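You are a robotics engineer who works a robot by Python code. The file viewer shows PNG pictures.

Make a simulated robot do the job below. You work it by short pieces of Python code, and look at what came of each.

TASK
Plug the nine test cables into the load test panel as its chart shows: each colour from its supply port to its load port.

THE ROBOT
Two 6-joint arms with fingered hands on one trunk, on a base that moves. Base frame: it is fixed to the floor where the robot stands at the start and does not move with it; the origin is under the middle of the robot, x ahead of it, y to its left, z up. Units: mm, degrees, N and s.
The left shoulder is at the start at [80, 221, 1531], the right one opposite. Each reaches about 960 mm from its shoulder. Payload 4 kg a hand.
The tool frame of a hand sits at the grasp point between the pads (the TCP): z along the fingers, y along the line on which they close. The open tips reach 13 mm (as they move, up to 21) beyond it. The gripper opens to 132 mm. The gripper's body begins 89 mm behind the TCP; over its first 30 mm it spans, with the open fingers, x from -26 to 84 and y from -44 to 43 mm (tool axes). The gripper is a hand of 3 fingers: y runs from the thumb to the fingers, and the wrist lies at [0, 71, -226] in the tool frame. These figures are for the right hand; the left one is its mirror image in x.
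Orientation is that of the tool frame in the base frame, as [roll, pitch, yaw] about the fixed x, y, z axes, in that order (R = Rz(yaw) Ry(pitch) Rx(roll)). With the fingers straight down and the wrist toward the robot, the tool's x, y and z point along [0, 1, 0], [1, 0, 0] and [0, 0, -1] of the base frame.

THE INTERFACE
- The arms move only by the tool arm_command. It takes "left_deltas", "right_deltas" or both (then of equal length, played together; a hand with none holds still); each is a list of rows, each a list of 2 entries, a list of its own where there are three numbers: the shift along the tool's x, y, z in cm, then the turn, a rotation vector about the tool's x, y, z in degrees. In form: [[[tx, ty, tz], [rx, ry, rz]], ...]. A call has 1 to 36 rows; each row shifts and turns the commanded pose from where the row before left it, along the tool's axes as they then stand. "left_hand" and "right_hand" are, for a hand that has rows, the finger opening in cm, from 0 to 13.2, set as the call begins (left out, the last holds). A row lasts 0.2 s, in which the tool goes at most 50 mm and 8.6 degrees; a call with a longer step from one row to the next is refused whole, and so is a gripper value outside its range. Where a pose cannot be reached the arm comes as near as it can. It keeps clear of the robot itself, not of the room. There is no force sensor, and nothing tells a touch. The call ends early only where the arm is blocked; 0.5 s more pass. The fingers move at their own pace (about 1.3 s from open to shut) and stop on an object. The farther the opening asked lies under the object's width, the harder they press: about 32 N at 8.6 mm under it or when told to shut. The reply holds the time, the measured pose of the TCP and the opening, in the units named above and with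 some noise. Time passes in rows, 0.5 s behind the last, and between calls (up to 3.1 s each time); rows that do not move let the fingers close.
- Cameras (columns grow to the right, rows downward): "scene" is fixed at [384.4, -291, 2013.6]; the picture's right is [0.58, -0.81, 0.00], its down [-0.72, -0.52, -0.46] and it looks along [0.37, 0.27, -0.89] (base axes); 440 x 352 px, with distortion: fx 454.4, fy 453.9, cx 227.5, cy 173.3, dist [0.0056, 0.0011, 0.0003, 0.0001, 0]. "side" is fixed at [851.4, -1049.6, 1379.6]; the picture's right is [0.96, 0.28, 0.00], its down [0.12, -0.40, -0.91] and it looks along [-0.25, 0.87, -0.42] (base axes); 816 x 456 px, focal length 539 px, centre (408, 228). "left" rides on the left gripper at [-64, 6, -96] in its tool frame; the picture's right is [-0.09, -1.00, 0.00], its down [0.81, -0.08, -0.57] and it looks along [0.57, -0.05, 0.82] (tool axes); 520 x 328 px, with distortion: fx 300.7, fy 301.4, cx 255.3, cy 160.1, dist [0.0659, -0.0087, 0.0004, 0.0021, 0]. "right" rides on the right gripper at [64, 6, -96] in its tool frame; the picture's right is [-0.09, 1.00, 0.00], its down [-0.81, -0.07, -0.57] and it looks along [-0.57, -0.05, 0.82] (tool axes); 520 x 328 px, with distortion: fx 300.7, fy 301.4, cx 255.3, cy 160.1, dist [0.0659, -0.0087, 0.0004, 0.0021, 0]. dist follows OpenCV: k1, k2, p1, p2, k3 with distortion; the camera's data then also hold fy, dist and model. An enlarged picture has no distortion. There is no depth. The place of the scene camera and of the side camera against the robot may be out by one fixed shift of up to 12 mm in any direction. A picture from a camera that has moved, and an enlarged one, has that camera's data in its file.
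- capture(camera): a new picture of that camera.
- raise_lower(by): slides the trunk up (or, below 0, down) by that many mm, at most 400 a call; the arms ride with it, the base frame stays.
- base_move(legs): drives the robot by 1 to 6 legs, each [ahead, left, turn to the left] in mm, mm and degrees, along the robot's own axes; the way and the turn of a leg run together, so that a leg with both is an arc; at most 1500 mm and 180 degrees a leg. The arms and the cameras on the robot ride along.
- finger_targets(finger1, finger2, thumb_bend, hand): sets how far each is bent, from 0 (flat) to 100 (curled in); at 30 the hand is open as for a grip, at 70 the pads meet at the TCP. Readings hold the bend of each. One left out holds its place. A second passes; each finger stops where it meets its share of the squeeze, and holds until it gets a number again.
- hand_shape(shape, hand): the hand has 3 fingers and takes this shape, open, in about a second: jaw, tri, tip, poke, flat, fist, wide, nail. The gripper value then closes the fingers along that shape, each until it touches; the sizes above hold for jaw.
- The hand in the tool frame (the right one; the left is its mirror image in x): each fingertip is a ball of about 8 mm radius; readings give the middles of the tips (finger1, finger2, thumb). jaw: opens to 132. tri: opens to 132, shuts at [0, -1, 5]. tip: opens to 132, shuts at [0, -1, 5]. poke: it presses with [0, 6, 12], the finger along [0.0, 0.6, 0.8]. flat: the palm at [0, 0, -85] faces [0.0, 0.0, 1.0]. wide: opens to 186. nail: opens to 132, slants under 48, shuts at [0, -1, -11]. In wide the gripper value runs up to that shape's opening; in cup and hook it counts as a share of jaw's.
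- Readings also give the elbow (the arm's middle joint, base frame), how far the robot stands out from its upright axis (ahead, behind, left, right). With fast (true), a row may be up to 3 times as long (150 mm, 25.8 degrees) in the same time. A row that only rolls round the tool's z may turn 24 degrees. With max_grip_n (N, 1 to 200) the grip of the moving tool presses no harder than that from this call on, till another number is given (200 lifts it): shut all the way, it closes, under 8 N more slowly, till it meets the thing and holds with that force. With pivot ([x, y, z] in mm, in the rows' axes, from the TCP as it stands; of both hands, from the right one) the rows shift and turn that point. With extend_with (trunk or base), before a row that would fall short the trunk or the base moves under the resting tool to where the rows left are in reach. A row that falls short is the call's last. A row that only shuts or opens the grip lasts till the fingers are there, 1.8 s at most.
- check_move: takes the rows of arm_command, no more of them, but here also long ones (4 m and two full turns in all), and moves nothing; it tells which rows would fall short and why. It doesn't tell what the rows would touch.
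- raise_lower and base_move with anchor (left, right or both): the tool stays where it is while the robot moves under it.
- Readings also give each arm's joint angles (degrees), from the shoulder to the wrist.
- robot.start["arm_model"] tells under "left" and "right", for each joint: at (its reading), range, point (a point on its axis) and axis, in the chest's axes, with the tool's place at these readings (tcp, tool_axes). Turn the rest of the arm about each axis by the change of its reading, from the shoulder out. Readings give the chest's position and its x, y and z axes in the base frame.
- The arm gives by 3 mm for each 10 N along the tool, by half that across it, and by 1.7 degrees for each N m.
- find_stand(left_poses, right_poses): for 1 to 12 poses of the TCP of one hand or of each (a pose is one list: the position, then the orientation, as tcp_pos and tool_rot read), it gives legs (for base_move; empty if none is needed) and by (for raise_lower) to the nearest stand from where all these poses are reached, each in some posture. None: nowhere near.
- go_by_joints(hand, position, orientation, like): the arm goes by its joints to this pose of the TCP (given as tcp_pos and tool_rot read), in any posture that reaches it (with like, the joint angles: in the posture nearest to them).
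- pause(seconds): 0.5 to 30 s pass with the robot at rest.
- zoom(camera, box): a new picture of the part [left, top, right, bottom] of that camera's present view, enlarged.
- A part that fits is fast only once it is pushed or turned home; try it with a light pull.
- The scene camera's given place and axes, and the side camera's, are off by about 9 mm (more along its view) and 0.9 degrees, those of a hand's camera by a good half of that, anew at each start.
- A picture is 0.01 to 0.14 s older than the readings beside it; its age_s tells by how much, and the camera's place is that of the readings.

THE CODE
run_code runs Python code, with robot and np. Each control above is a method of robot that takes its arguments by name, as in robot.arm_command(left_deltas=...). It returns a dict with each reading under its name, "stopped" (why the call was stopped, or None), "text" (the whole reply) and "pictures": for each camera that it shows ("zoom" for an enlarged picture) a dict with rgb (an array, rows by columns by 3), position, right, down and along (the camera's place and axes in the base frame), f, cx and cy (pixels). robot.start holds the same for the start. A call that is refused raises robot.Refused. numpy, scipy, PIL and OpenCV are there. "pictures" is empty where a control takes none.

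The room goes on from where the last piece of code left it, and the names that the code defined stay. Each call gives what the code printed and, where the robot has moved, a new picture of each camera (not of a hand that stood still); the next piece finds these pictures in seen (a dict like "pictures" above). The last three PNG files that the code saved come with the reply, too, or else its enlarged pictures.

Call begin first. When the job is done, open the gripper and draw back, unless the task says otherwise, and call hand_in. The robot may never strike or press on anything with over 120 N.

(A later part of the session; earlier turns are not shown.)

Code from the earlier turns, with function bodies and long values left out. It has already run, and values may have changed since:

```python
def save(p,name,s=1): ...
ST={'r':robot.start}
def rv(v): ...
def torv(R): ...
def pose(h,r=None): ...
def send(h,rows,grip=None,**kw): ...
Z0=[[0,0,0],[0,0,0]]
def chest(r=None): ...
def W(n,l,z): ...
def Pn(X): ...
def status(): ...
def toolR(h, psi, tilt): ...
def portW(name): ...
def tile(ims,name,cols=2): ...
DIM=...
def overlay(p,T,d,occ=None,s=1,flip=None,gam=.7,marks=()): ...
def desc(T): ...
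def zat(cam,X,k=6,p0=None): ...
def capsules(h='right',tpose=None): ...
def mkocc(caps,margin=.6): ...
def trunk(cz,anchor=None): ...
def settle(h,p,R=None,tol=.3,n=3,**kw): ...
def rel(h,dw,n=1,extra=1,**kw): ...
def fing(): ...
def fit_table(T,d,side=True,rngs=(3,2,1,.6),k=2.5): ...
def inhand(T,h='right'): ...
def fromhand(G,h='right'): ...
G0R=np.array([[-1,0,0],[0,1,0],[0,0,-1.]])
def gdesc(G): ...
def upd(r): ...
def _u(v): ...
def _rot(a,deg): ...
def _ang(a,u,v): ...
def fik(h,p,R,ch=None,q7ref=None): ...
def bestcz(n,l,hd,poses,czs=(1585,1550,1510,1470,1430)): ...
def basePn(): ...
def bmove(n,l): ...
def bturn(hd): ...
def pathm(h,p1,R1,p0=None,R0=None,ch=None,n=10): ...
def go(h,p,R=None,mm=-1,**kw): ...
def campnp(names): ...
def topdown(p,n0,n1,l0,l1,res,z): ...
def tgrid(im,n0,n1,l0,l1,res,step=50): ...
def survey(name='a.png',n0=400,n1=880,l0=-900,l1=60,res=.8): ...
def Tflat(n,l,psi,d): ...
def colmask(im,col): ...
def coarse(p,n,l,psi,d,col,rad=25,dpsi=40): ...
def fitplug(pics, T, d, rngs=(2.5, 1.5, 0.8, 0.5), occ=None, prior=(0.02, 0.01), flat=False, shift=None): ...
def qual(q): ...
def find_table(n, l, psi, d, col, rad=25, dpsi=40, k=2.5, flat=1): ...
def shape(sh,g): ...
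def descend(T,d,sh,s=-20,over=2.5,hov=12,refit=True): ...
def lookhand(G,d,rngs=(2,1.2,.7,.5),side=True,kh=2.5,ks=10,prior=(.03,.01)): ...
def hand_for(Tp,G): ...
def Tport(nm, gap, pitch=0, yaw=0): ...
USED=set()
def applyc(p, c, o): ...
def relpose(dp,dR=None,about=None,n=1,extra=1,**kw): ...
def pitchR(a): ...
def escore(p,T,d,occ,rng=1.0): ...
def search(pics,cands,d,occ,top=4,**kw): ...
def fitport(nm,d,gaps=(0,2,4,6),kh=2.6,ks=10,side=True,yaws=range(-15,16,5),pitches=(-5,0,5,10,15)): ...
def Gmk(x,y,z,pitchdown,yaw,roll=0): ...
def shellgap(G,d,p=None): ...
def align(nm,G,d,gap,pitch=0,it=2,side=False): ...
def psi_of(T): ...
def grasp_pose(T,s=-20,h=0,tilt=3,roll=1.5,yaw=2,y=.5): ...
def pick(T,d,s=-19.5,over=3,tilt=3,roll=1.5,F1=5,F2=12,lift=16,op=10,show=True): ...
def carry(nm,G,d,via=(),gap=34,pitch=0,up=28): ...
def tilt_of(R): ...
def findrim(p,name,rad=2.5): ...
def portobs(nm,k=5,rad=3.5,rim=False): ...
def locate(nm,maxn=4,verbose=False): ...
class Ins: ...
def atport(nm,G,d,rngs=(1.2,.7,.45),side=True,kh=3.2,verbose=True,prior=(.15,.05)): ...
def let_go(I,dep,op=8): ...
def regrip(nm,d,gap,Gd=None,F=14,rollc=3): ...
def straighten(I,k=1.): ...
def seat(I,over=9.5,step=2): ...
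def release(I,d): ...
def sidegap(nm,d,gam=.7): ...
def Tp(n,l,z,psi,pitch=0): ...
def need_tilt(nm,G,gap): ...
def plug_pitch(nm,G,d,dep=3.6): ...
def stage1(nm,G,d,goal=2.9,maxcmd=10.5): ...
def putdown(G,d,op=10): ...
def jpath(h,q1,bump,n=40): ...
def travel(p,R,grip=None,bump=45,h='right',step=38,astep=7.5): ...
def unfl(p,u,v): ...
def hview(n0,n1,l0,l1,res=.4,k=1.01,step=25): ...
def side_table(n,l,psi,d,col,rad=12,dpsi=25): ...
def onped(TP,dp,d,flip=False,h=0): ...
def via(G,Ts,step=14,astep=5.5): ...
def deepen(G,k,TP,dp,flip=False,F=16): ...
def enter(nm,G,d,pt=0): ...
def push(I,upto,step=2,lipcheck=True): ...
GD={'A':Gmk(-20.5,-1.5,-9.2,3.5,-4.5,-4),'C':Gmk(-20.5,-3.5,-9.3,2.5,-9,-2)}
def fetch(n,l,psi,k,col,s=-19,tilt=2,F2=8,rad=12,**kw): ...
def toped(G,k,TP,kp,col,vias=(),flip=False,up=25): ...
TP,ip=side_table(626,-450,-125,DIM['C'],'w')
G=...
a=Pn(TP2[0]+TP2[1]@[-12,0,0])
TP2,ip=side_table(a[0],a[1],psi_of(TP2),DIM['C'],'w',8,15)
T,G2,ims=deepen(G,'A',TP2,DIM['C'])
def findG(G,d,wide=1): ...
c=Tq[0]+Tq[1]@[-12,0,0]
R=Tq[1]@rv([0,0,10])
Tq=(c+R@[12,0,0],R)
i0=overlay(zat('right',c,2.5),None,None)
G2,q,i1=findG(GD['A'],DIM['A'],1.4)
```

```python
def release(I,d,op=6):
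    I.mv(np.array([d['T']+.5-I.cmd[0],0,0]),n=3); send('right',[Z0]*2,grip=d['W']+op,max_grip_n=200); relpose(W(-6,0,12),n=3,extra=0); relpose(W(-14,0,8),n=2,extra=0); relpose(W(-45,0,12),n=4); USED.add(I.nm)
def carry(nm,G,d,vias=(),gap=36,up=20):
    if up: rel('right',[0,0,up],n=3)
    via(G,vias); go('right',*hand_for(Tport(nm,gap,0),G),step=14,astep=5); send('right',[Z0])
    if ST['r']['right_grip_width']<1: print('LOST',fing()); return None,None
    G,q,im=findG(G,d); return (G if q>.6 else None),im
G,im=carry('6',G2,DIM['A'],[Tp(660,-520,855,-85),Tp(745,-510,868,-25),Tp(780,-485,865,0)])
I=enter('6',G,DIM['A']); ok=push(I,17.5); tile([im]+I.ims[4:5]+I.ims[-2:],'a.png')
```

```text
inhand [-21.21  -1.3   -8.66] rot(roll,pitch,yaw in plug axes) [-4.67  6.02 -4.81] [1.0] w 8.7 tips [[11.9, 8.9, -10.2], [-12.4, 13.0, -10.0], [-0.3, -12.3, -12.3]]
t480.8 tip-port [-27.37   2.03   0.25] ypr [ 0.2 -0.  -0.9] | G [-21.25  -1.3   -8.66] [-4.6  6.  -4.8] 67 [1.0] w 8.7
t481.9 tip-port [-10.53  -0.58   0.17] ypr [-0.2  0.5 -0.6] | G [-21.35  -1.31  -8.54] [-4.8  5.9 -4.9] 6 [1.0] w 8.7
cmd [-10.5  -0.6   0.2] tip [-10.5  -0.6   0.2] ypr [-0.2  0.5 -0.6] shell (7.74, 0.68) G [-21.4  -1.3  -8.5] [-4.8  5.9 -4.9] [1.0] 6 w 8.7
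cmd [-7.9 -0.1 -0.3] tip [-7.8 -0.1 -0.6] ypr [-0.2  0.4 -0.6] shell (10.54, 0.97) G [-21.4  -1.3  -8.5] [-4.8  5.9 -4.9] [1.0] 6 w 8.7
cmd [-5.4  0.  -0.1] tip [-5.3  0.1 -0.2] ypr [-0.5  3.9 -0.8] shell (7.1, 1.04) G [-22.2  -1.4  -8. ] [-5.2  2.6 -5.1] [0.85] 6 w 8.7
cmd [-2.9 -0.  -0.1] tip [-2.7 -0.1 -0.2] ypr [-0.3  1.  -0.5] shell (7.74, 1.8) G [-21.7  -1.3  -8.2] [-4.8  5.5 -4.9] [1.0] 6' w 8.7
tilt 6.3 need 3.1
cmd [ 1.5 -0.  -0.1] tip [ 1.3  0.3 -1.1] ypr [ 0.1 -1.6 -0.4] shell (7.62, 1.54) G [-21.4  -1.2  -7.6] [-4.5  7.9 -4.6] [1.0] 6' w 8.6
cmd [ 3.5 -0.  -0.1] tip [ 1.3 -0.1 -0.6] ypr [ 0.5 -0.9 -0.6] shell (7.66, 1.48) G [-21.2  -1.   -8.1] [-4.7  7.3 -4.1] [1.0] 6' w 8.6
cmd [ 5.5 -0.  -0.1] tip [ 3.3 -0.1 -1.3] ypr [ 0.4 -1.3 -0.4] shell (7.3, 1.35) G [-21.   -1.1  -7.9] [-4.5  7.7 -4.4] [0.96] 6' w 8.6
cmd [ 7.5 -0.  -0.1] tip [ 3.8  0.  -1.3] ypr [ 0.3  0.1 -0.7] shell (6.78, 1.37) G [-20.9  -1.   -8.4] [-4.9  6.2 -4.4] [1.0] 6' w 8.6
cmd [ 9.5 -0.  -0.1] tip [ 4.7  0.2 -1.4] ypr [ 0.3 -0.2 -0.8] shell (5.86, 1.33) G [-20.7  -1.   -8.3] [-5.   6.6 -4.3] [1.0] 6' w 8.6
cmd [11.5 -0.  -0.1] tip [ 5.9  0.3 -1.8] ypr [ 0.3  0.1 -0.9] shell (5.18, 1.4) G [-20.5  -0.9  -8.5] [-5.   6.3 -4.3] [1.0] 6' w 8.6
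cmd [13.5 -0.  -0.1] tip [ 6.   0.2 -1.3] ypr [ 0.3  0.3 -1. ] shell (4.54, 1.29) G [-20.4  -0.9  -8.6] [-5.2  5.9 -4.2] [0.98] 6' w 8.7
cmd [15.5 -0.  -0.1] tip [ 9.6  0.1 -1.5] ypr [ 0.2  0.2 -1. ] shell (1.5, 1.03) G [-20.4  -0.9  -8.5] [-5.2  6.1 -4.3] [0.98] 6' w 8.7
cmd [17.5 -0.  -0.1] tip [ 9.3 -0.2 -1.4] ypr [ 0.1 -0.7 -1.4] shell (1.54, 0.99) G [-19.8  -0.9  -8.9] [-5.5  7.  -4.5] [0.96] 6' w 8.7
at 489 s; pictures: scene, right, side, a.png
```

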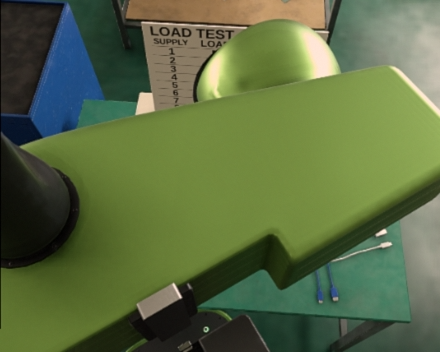

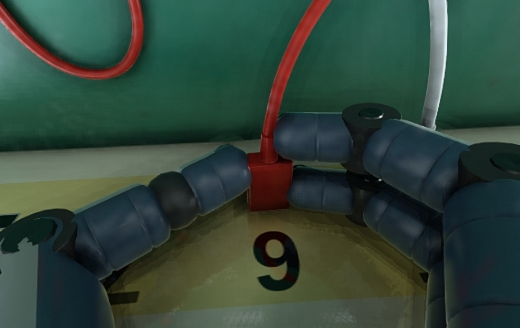

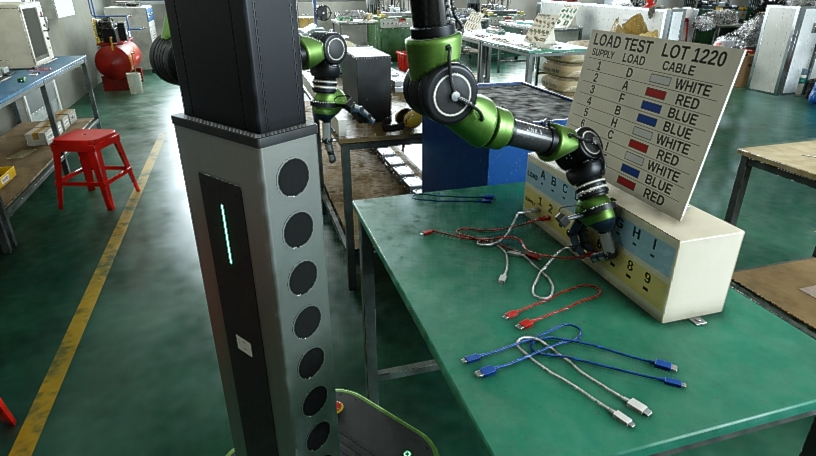

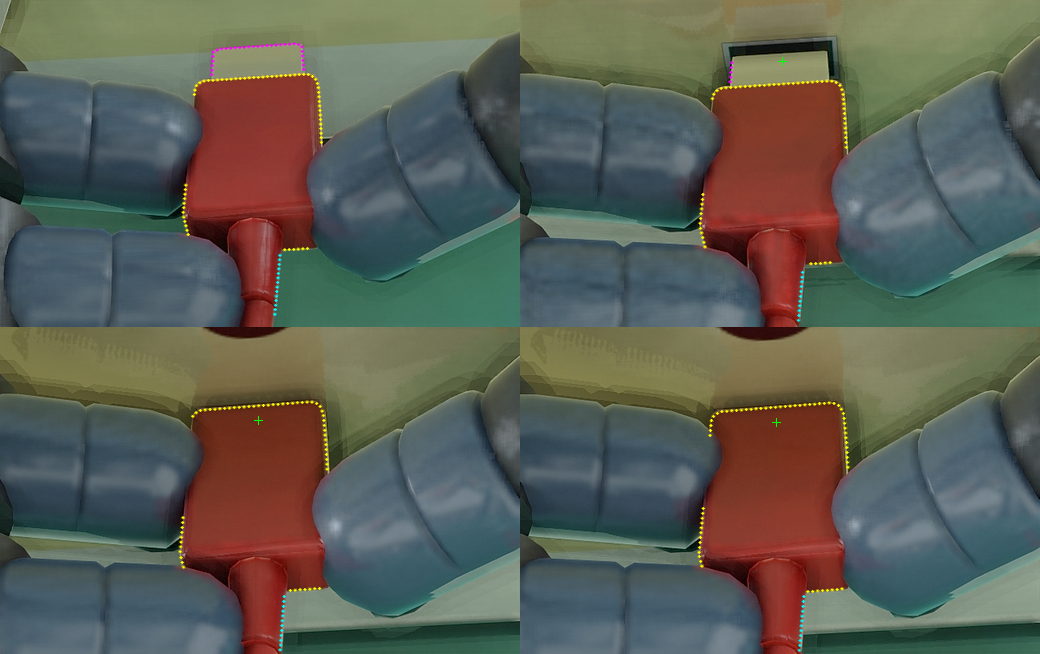

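```python
release(I,DIM['A'])
travel(W(640,-250,885),toolR('right',10,5))
g,i1=sidegap('6',DIM['A']); g,i2=sidegap('5',DIM['A']); tile([i1,i2],'b.png'); survey('a.png')
```

```text
6 side gap -0.58 dz -0.11 ] yaw -0.3 pitch(up+) 1.0 roll -1.9 [0.96]
5 side gap -0.23 dz -0.48 85] yaw 0.6 pitch(up+) 3.3 roll 0.4 [0.97]
at 500 s; pictures: scene, right, side, b.png, a.png
```

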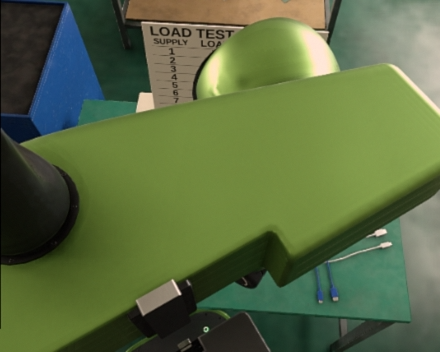

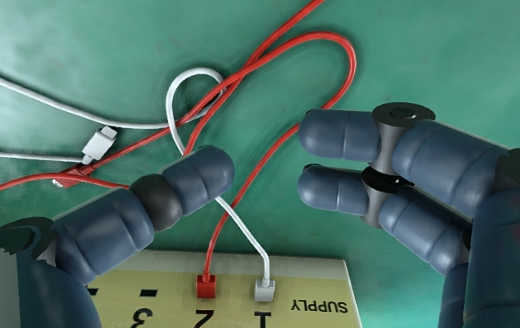

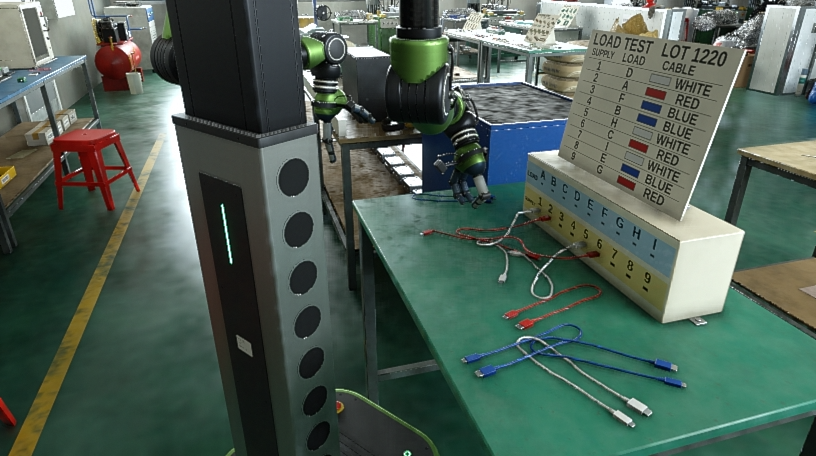

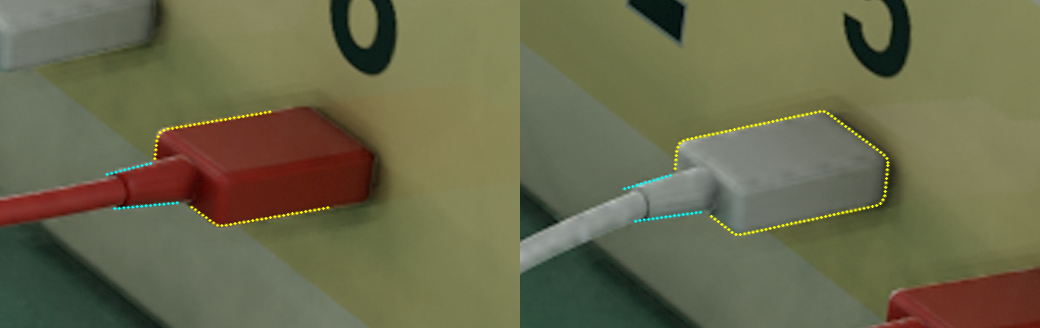

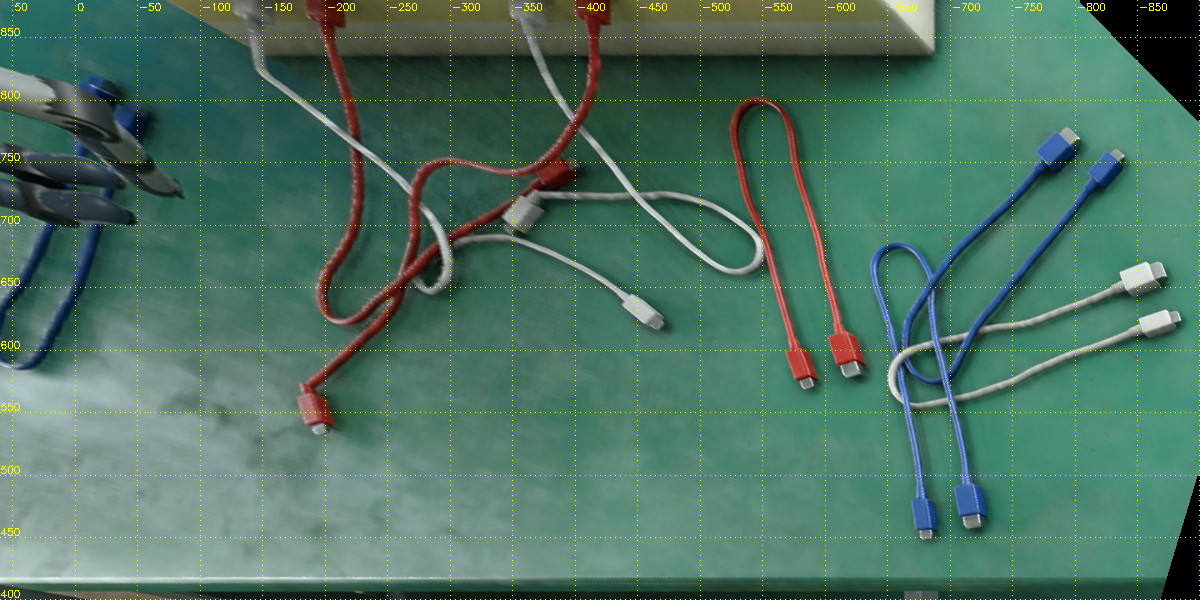

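```python
travel(W(700,-375,880),toolR('right',0,-8),grip=100); send('right',[Z0]*2)
tile([hview(650,810,-470,-270,.35)],'a.png',1)
ps=zat('side',W(725,-385,808),7); save(ps,'b.png')
```

```text
at 504 s; pictures: scene, right, side, a.png, b.png
```

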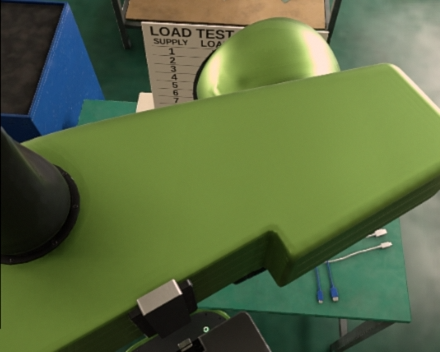

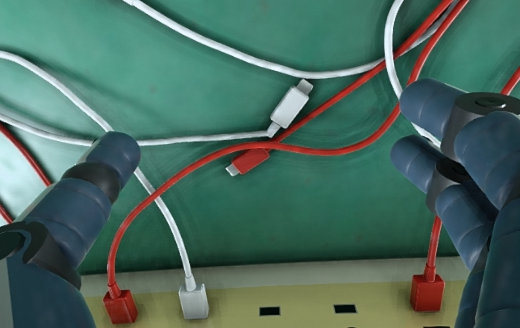

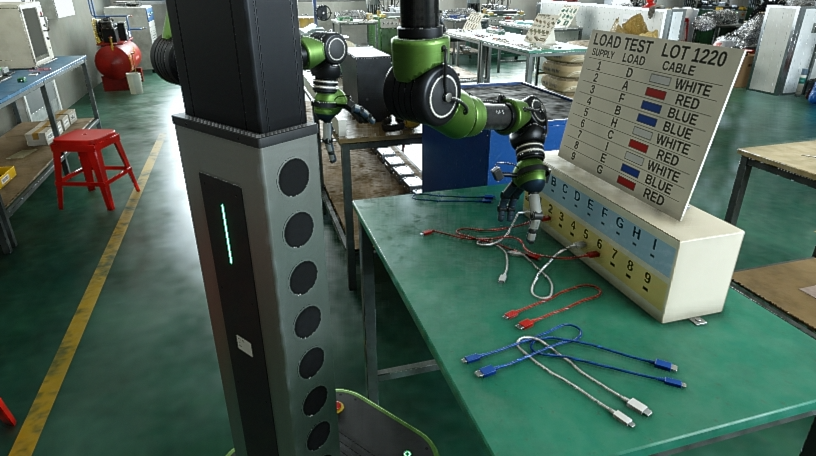

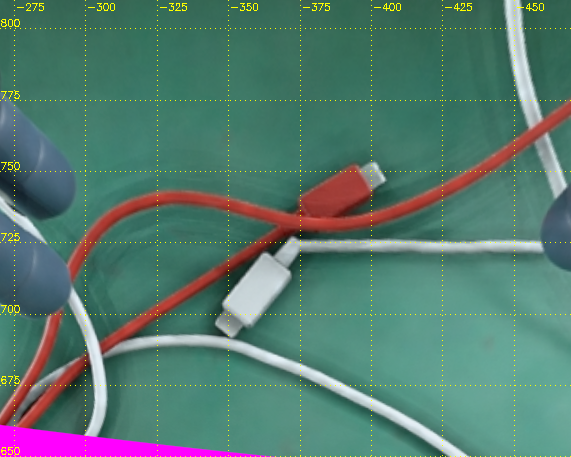

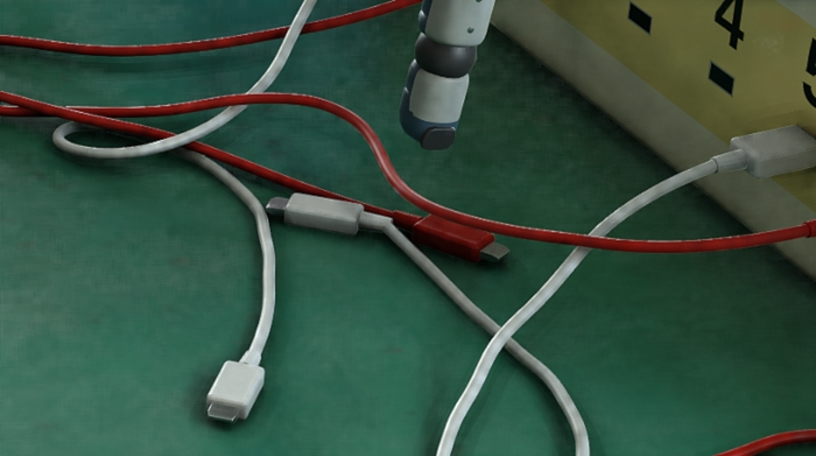

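```python
def refit_ped(TP,dp,wide=1):
    X=TP[0]+TP[1]@[-12,0,0]; ps=zat('side',X,10); occ=mkocc(capsules()+([(pose('right')[0]+pose('right')[1]@[-24,-2,-6],pose('right')[0]+pose('right')[1]@[14,0,-6],8.5)]))
    c=[(X+TP[1]@[a*wide,b*wide,0]+TP[1]@rv([0,0,k*wide])@[12,0,0],TP[1]@rv([0,0,k*wide])) for a in(-4,-2,0,2,4) for b in(-4,-2,0,2,4) for k in(-8,0,8)]
    T,_,q=search([ps],c,dp,occ,top=4,flat=1); print('ped',desc(T),'moved',(TP[1].T@(T[0]-TP[0])).round(1),qual(q),q[0][0]); return T,overlay(ps,T,dp,occ)[64:392,148:668]
def toped(G,k,TP,kp,vias=(),flip=False,up=20,h=22):
    rel('right',[0,0,up],n=3); via(G,list(vias)+[onped(TP,DIM[kp],DIM[k],flip,h=h)]); send('right',[Z0])
    G,q,i1=findG(G,DIM[k],.7); TP2,ip=refit_ped(TP,DIM[kp]); return G,TP2,[i1,ip]
TP,ip=side_table(587,-582,-165,DIM['C'],'r')
T,G,ims=fetch(597,-617,-165,'A','r')
if T is not None: G,TP2,i2=toped(G,'A',TP,'C',up=12,h=26); ims=ims[2:3]+[ip]+i2
tile(ims,'a.png')
```

```text
side coarse 0.71 pos [ 575.77 -586.41  803.35] yaw -160.9 pitch(up+) 0.1 roll -0.1 [0.76]
coarse 0.91 pos [ 586.77 -622.32  804.1 ] yaw -162.3 pitch(up+) -0.2 roll -0.0 [1.0]
down [ 606.35 -615.36  798.5 ] inhand [-19.61  -0.72  -4.91] rot(roll,pitch,yaw in plug axes) [ 1.42  2.25 -2.03] [0.98]
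w 11.5 tips [[12.7, 9.0, -10.4], [-11.5, 11.7, -11.3], [-0.3, -15.6, -12.9]]
t520.1 pos [ 585.71 -619.41  803.57] yaw -165.4 pitch(up+) -0.8 roll -0.4 | inhand [-18.74  -3.35  -6.03] rot(roll,pitch,yaw in plug axes) [ 1.16  2.9  -5.16] sh [0. 0. 0.] [0.95]
t521.0 pos [ 586.68 -619.26  815.63] yaw -165.8 pitch(up+) -0.1 roll 1.1 | inhand [-19.23  -3.33  -5.11] rot(roll,pitch,yaw in plug axes) [ 2.41  2.3  -5.47] sh [0. 0. 0.] [1.0]
w 10.2 tips [[12.7, 9.0, -10.4], [-11.5, 11.7, -11.3], [-0.5, -15.3, -13.1]]
t521.5 pos [ 587.67 -619.09  816.16] yaw -165.5 pitch(up+) 0.9 roll 1.4 | inhand [-19.5   -3.15  -5.06] rot(roll,pitch,yaw in plug axes) [ 2.82  1.17 -5.23] sh [1.  0.6 0.7] [0.97, 0.86]
HELD w 10.2 tips [[12.7, 9.0, -10.4], [-11.5, 11.7, -11.3], [-0.5, -15.3, -13.1]]
inhand [-19.46  -3.1   -5.82] rot(roll,pitch,yaw in plug axes) [ 1.84 -0.46 -5.07] [1.0] w 10.3 tips [[12.0, 8.0, -11.0], [-11.5, 11.7, -11.3], [-0.5, -15.3, -13.1]]
ped pos [ 575.69 -586.3   803.35] yaw -161.1 pitch(up+) 0.1 roll -0.1 moved [ 0.  -0.1 -0. ] [0.78] (72, 78)
at 524 s; pictures: scene, right, side, a.png
```

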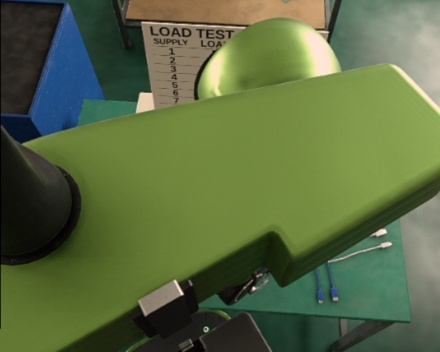

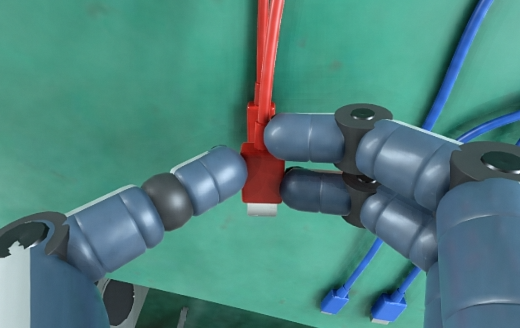

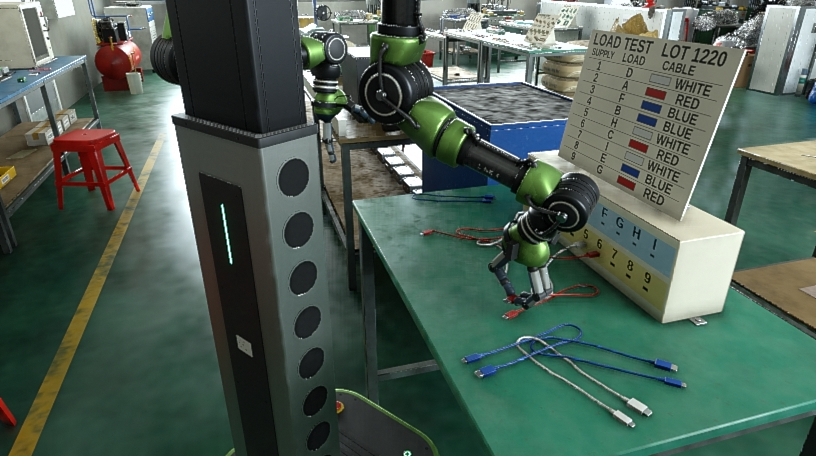

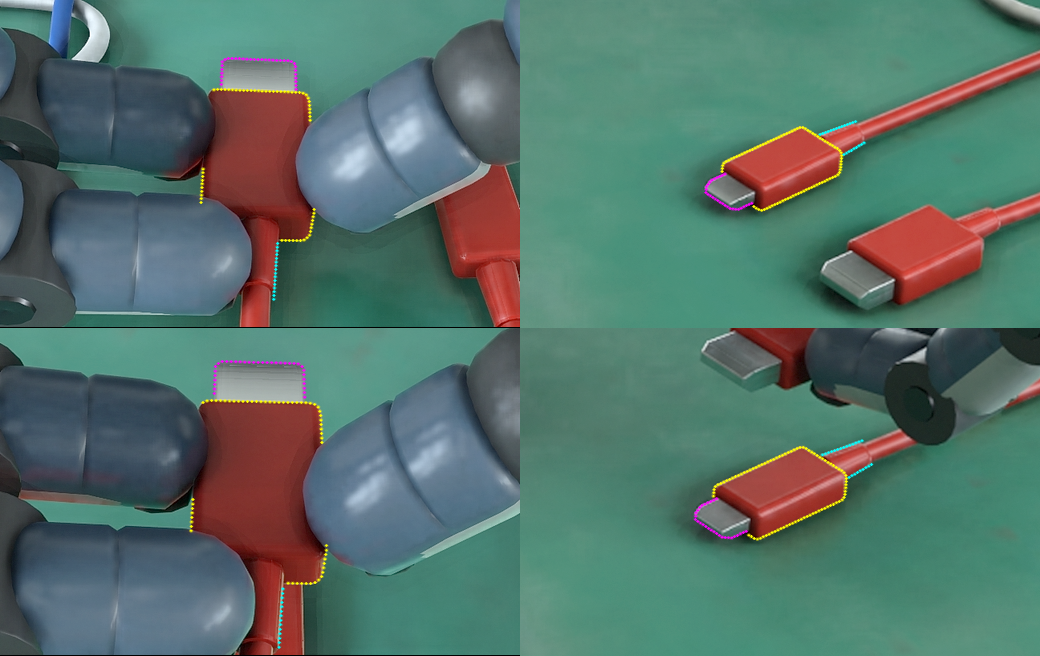

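```python
def deepen2(G,k,TP,kp,flip=False,F=14,Fl=1.5):
    d,dp=DIM[k],DIM[kp]; go('right',*hand_for(onped(TP,dp,d,flip,h=5),G),step=6); send('right',[Z0])
    go('right',*hand_for(onped(TP,dp,d,flip,h=-.8),G),step=3); send('right',[Z0]*2,grip=0,max_grip_n=Fl)
    g=GD[k]; w=torv(G0R.T@g[1]); Gd=Gmk(G[0][0]-.3,G[0][1],g[0][2],w[1],torv(G0R.T@G[1])[2],w[0])
    go('right',*hand_for(onped(TP,dp,d,flip,h=-.8),Gd),step=1.5,astep=1.5); send('right',[Z0])
    G1,q,i0=findG(Gd,d,1)
    if q>.7 and G1[0][2]>g[0][2]+1.2: rel('right',[0,0,-min(2.5,G1[0][2]-g[0][2]+.5)],n=2)
    send('right',[Z0]*2,grip=0,max_grip_n=6); rel('right',[0,0,16],n=3); send('right',[Z0]*2,grip=0,max_grip_n=F)
    G,q,i1=findG(G1 if q>.7 else Gd,d,1); return G,q,[i0,i1]
G2,q,ims=deepen2(G,'A',TP2,'C'); tile(ims,'a.png')
```

```text
inhand [-19.54  -2.89  -9.95] rot(roll,pitch,yaw in plug axes) [-4.37  4.02 -4.8 ] [1.0] w 10.4 tips [[12.0, 8.9, -11.5], [-12.9, 13.1, -11.1], [0.0, -16.0, -12.9]]
inhand [-19.52  -2.42 -10.19] rot(roll,pitch,yaw in plug axes) [-4.17  5.06 -3.97] [0.98] w 10.5 tips [[12.0, 8.9, -11.5], [-11.7, 11.5, -10.7], [0.6, -14.8, -12.7]]
at 531 s; pictures: scene, right, side, a.png
```

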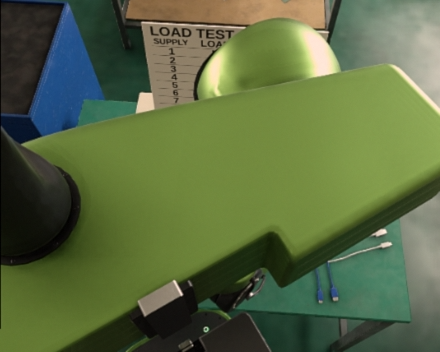

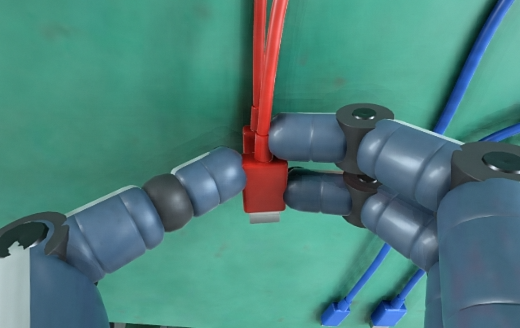

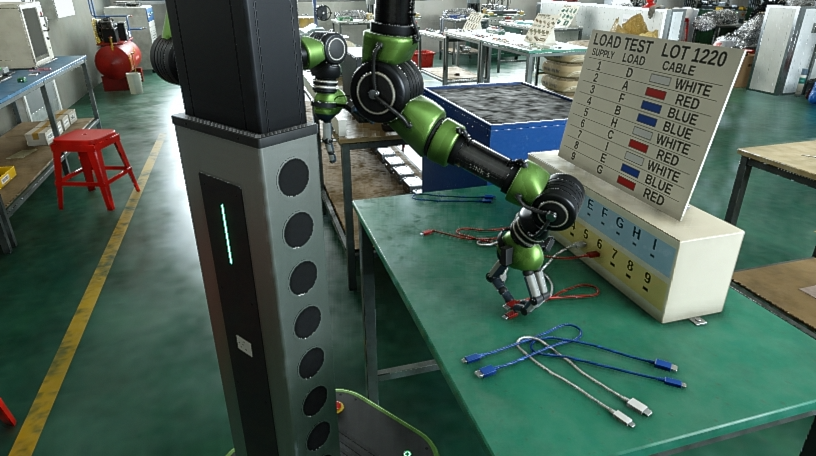

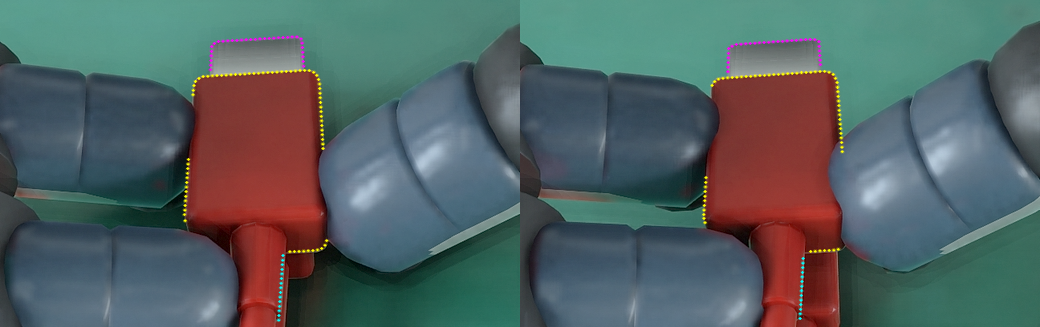

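```python
BIAS=np.array([-.4,0,.4])
def _look(s,free=True,**kw):
    m=atport(s.nm,s.G,s.d,side=False,verbose=False,**kw); s.m=m
    if m['q'][0]<.9:
        for G_,kw2 in ((s.G,dict(rngs=(.6,.45),prior=(.4,.15))),(s.G,dict(rngs=(3.5,2,1,.5),prior=(.05,.02)))):
            m2=atport(s.nm,G_,s.d,side=False,verbose=False,**kw2)
            if m2['q'][0]>m['q'][0]+.02: m=s.m=m2
            if m['q'][0]>=.9: break
    s.G=m['G']
    if free: s.off.append(m['tip']+BIAS-s.acc)
    s.cmd=s.acc+np.mean(s.off,0); s.ims.append(m['ims'][0]); s.sg=shellgap(s.G,s.d)
    print('c%.1f'%s.cmd[0],'tip',m['tip'].round(1),'ypr',m['ang'].round(0),'sh',s.sg[0],'G',s.G[0].round(1),torv(G0R.T@s.G[1]).round(0),m['q'][0],m['used']); return m
Ins.look=_look
G,im=carry('9',G2,DIM['A'],[Tp(570,-620,848,-120),Tp(640,-645,858,-60),Tp(745,-636,860,-10)])
I=enter('9',G,DIM['A']); ok=push(I,17.5); tile(I.ims[4:5]+I.ims[-1:],'a.png')
```

```text
inhand [-19.16  -2.38 -10.4 ] rot(roll,pitch,yaw in plug axes) [-4.88  5.51 -3.97] [1.0] w 10.4 tips [[12.0, 8.9, -11.5], [-11.7, 11.5, -10.7], [-0.1, -14.4, -14.0]]
t541.8 tip-port [-28.57   0.16   1.57] ypr [-0.1 -0.8 -0.7] | G [-19.2   -2.38 -10.37] [-4.8  5.5 -3.9] 98 [1.0] w 10.4
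t543.0 tip-port [-10.29   0.33  -0.16] ypr [ 0.1  0.3 -0.3] | G [-19.29  -2.38 -10.23] [-4.9  5.5 -3.9] 9 [1.0] w 10.4
c-10.7 tip [-10.3   0.3  -0.2] ypr [ 0.  0. -0.] sh 7.82 G [-19.3  -2.4 -10.2] [-5.  5. -4.] 1.0 9
c-8.1 tip [-7.8 -0.6 -0.7] ypr [ 0.  0. -0.] sh 10.82 G [-19.3  -2.4 -10.2] [-5.  5. -4.] 1.0 9
c-5.3 tip [-4.6  0.1 -1.6] ypr [ 0.  1. -0.] sh 7.74 G [-19.4  -2.4 -10.1] [-5.  5. -4.] 1.0 9
c-3.1 tip [-2.8  0.1 -1.4] ypr [ 0.  1. -0.] sh 7.74 G [-19.5  -2.4 -10. ] [-5.  5. -4.] 1.0 9'
tilt 5.7 need 4.3
c1.5 tip [ 1.6 -0.3 -1.6] ypr [ 1. -0.  0.] sh 7.94 G [-19.3  -2.3 -10.1] [-5.  6. -4.] 1.0 9'
c3.5 tip [ 2.2 -0.4 -1.4] ypr [ 0.  0. -0.] sh 7.82 G [-19.1  -2.2 -10.5] [-5.  6. -4.] 1.0 9'
c5.5 tip [ 2.7 -0.2 -1.1] ypr [ 0. -0. -0.] sh 7.54 G [-18.9  -2.2 -10.3] [-5.  6. -4.] 1.0 9'
c7.5 tip [ 3.2 -0.  -1.1] ypr [ 0.  1. -0.] sh 6.86 G [-18.7  -2.1 -10.7] [-5.  5. -4.] 1.0 9'
c9.5 tip [ 3.8  0.1 -0.7] ypr [ 1.  1. -1.] sh 5.74 G [-18.7  -2.  -10.6] [-5.  5. -3.] 1.0 9'
c11.5 tip [ 4.9  0.1 -1.1] ypr [ 1.  2. -1.] sh 5.22 G [-18.6  -1.9 -10.9] [-6.  4. -3.] 1.0 9'
c13.5 tip [ 5.2  0.1 -0.9] ypr [ 1.  3. -1.] sh 4.74 G [-18.5  -1.8 -11.2] [-5.  3. -3.] 1.0 9'
c15.5 tip [ 5.4  0.1 -0.8] ypr [ 1.  4. -0.] sh 4.54 G [-18.5  -1.8 -11.5] [-5.  2. -3.] 1.0 9'
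c17.5 tip [ 9.6  0.4 -1.4] ypr [ 1.  3. -1.] sh 1.18 G [-18.4  -1.8 -11.1] [-6.  3. -3.] 0.94 9'
at 550 s; pictures: scene, right, side, a.png
```

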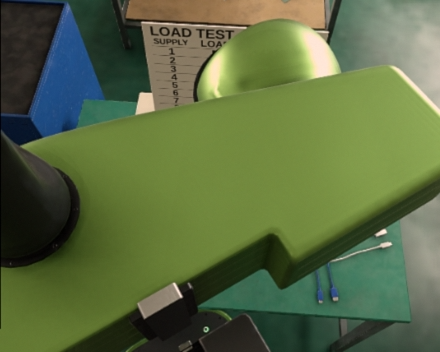

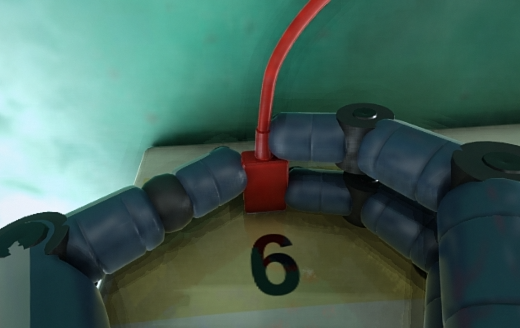

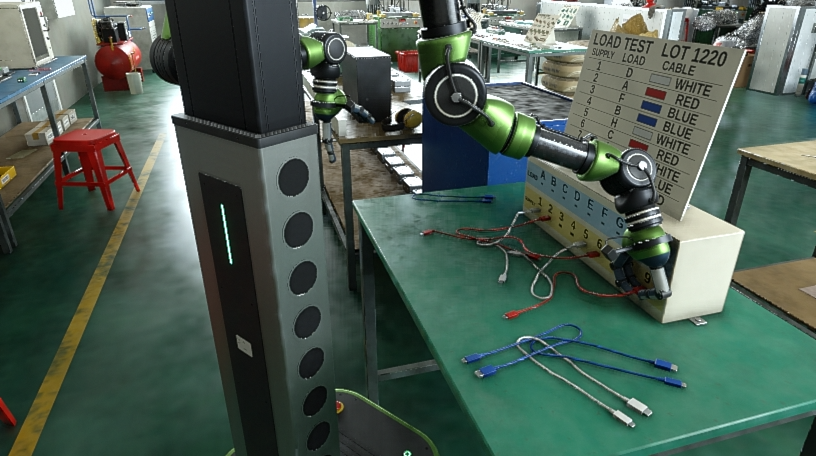

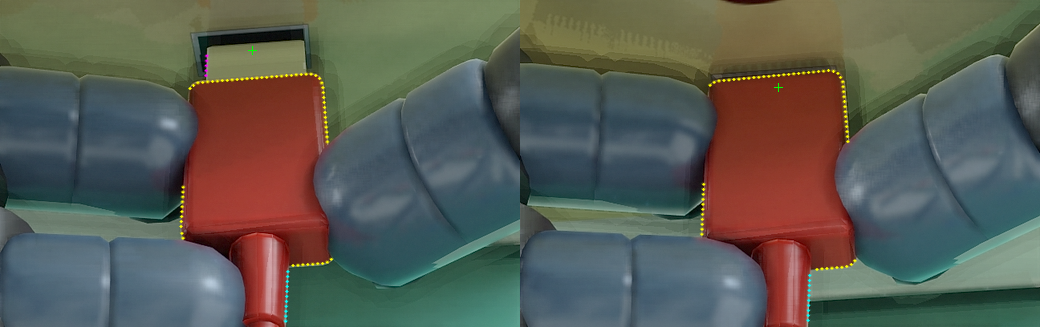

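```python
push(I,19.5); release(I,DIM['A'])
travel(W(600,-400,885),toolR('right',-10,5))
g,i1=sidegap('9',DIM['A']); ps=zat('side',W(600,-690,803),5.5); tile([i1,ps['rgb'][64:392,148:668]],'b.png'); survey('a.png')
```

```text
c19.5 tip [ 9.9  0.4 -1.5] ypr [ 1.  3. -1.] sh 1.14 G [-18.4  -1.8 -11. ] [-6.  3. -3.] 0.98 9'
9 side gap -0.27 dz -0.37 ] yaw -0.1 pitch(up+) 1.7 roll -1.5 [0.98]
at 563 s; pictures: scene, right, side, b.png, a.png
```

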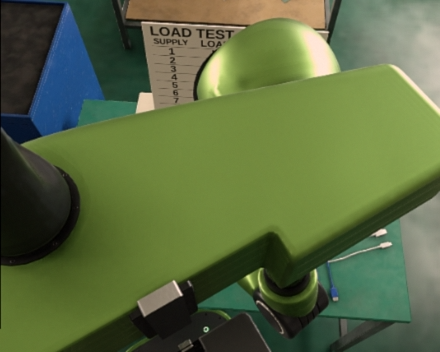

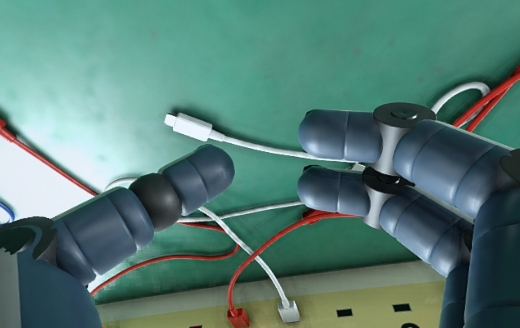

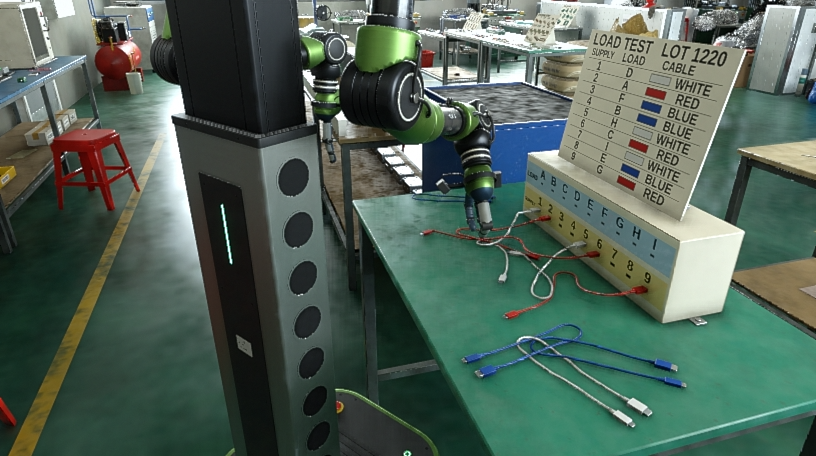

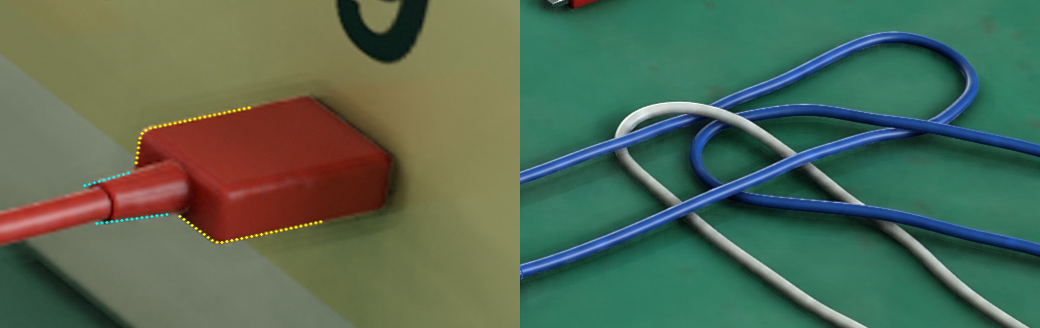

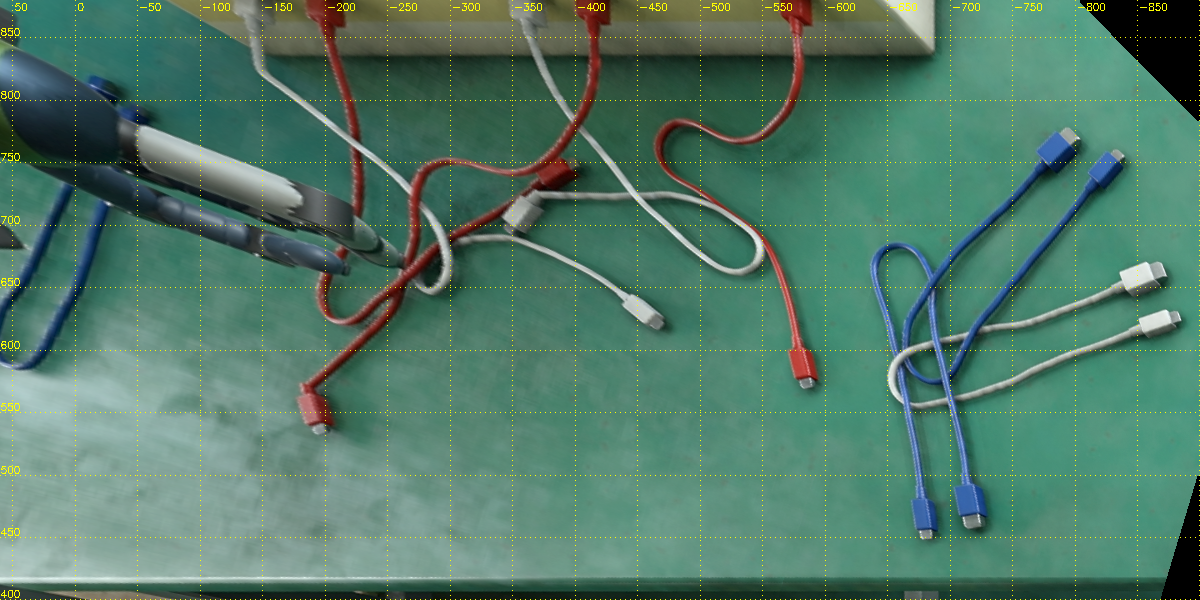

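```python
def margins(poses,cz=None):
    cp,cR=chest(); cp=cp.copy()
    if cz: cp[2]=cz
    return min(fik('right',p,R,(cp,cR))[1] for p,R in poses)
def pickposes(n,l,psi): return [(W(n,l,z),toolR('right',psi,2)) for z in (795,845)]
def insposes(nm): return [(portW(nm)+W(dn,0,dz),toolR('right',5,5)) for dn,dz in((-60,15),(-10,-10))]
def plan(poses): print({cz:round(margins(poses,cz)) for cz in (1430,1460,1490,1520,1550,1580)})
plan(pickposes(756,-780,-45)+pickposes(740,-818,-42)); plan(insposes('8')); plan(pickposes(488,-714,-175)); plan(pickposes(655,-845,-72)); plan(insposes('7')); plan(insposes('I')); plan(insposes('E')); plan(insposes('A'))
```

```text
{1430: 15, 1460: 18, 1490: 19, 1520: 15, 1550: 9, 1580: -2}
{1430: 28, 1460: 32, 1490: 32, 1520: 29, 1550: 25, 1580: 21}
{1430: -33, 1460: -28, 1490: -24, 1520: -19, 1550: -14, 1580: -11}
{1430: 7, 1460: 11, 1490: 15, 1520: 15, 1550: 10, 1580: 0}
{1430: 22, 1460: 26, 1490: 30, 1520: 29, 1550: 25, 1580: 22}
{1430: 23, 1460: 27, 1490: 31, 1520: 35, 1550: 32, 1580: 29}
{1430: 2, 1460: 6, 1490: 10, 1520: 14, 1550: 17, 1580: 21}
{1430: -12, 1460: -8, 1490: -5, 1520: -1, 1550: 3, 1580: 8}
at 563 s; pictures: none, as the robot has not moved
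```

```python
import inspect, types
fs=[(k,v) for k,v in globals().items() if isinstance(v,types.FunctionType)]
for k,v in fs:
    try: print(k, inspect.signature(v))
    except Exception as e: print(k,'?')
print(DIM, USED, BIAS, GD)
status()
```

```text
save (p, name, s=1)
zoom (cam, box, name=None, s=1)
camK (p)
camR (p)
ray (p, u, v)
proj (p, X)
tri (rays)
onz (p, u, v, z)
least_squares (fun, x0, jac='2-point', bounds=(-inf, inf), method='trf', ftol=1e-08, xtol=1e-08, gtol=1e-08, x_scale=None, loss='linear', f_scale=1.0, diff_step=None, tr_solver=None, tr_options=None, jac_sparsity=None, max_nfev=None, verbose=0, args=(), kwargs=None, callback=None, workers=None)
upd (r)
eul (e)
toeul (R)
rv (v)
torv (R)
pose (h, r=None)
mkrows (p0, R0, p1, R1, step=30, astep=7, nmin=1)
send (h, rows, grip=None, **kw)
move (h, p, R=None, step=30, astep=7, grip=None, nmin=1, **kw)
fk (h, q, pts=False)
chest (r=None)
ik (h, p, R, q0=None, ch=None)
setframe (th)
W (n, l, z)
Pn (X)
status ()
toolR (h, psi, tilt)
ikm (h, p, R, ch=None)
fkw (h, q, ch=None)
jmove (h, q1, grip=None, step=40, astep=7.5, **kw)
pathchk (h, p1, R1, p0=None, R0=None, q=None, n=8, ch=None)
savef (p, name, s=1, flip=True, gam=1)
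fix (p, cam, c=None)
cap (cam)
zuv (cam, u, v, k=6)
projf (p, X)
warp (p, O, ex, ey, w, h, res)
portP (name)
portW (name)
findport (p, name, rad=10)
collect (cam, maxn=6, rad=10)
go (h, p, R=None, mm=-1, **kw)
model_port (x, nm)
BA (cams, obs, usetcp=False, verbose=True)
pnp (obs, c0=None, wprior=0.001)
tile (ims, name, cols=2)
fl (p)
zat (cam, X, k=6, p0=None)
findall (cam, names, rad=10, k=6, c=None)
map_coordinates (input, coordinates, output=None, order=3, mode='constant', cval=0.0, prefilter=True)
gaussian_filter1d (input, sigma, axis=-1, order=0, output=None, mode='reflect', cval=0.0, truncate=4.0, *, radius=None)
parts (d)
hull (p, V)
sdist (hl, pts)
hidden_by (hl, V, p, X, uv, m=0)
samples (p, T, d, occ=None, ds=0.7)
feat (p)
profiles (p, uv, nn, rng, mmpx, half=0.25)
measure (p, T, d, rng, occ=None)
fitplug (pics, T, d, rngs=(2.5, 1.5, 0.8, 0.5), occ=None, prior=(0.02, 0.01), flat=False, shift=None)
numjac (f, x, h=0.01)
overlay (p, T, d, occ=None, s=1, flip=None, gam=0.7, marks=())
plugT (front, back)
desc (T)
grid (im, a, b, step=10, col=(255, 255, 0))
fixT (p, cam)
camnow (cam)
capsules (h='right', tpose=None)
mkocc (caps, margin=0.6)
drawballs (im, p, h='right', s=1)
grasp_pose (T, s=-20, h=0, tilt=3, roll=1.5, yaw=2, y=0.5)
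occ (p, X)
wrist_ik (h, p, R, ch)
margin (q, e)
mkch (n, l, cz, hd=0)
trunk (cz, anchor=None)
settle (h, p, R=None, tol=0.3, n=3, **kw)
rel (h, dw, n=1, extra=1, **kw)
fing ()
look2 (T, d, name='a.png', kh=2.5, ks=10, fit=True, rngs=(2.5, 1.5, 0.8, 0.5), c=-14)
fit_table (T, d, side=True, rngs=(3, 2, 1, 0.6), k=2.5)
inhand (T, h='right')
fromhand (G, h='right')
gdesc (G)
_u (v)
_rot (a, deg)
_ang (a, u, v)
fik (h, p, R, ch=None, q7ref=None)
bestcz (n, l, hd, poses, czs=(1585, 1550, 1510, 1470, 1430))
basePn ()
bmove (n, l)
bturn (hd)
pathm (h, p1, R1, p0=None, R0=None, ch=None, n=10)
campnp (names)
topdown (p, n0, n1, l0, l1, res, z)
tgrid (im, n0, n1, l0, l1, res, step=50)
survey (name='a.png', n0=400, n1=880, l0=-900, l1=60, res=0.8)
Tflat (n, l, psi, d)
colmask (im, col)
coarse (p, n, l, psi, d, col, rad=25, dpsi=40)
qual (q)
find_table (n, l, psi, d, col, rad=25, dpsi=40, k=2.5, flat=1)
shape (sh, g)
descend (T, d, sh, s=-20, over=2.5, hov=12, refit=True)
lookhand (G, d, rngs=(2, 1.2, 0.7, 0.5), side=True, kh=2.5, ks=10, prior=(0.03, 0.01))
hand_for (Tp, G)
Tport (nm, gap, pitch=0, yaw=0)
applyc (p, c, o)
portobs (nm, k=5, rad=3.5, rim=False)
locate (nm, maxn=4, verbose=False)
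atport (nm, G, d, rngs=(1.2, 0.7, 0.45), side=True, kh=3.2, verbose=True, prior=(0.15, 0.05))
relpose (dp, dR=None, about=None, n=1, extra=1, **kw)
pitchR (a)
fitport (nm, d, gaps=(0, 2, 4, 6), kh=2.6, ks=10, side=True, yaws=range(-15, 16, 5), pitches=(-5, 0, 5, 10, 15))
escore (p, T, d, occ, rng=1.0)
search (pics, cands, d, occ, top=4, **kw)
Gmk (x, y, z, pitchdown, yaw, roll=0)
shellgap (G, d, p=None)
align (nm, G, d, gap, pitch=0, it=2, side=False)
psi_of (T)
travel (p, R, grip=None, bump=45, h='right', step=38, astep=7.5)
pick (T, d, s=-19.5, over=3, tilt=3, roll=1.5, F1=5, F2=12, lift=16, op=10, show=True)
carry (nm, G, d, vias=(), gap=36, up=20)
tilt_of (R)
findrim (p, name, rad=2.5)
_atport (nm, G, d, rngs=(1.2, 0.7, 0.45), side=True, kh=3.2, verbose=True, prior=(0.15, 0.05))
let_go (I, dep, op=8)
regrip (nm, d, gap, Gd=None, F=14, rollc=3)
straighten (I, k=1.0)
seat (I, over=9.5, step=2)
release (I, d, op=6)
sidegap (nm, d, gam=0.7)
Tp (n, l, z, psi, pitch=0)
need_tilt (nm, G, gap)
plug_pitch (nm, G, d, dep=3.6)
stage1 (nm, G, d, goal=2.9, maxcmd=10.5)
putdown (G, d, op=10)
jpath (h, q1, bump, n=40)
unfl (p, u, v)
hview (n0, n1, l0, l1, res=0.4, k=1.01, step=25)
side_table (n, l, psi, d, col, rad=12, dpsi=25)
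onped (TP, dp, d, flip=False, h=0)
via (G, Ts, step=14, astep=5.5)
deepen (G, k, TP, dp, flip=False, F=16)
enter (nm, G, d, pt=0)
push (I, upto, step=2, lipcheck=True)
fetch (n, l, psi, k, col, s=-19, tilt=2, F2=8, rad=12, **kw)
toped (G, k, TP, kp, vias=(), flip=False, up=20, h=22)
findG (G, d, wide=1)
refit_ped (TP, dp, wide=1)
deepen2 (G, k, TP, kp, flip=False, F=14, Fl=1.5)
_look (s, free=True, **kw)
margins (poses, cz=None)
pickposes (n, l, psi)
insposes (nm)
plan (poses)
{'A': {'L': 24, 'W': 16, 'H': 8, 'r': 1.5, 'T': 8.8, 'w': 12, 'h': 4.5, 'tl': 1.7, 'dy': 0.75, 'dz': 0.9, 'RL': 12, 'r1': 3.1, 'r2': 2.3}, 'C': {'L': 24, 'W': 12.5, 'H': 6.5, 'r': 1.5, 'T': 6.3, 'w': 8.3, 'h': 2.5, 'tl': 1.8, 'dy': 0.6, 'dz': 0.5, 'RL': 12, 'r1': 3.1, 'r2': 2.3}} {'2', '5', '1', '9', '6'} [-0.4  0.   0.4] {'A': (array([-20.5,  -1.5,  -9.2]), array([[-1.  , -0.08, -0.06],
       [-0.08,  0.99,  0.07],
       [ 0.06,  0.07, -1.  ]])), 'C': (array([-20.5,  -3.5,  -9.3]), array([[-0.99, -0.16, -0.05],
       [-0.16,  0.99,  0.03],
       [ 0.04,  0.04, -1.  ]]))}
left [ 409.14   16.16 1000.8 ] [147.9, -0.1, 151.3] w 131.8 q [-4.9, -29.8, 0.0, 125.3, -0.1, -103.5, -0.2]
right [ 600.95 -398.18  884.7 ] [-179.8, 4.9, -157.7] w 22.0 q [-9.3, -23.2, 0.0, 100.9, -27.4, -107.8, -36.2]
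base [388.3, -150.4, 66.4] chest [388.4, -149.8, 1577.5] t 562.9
at 563 s; pictures: none, as the robot has not moved
```

```python
survey('a.png')
```

```text
at 563 s; pictures: a.png
```

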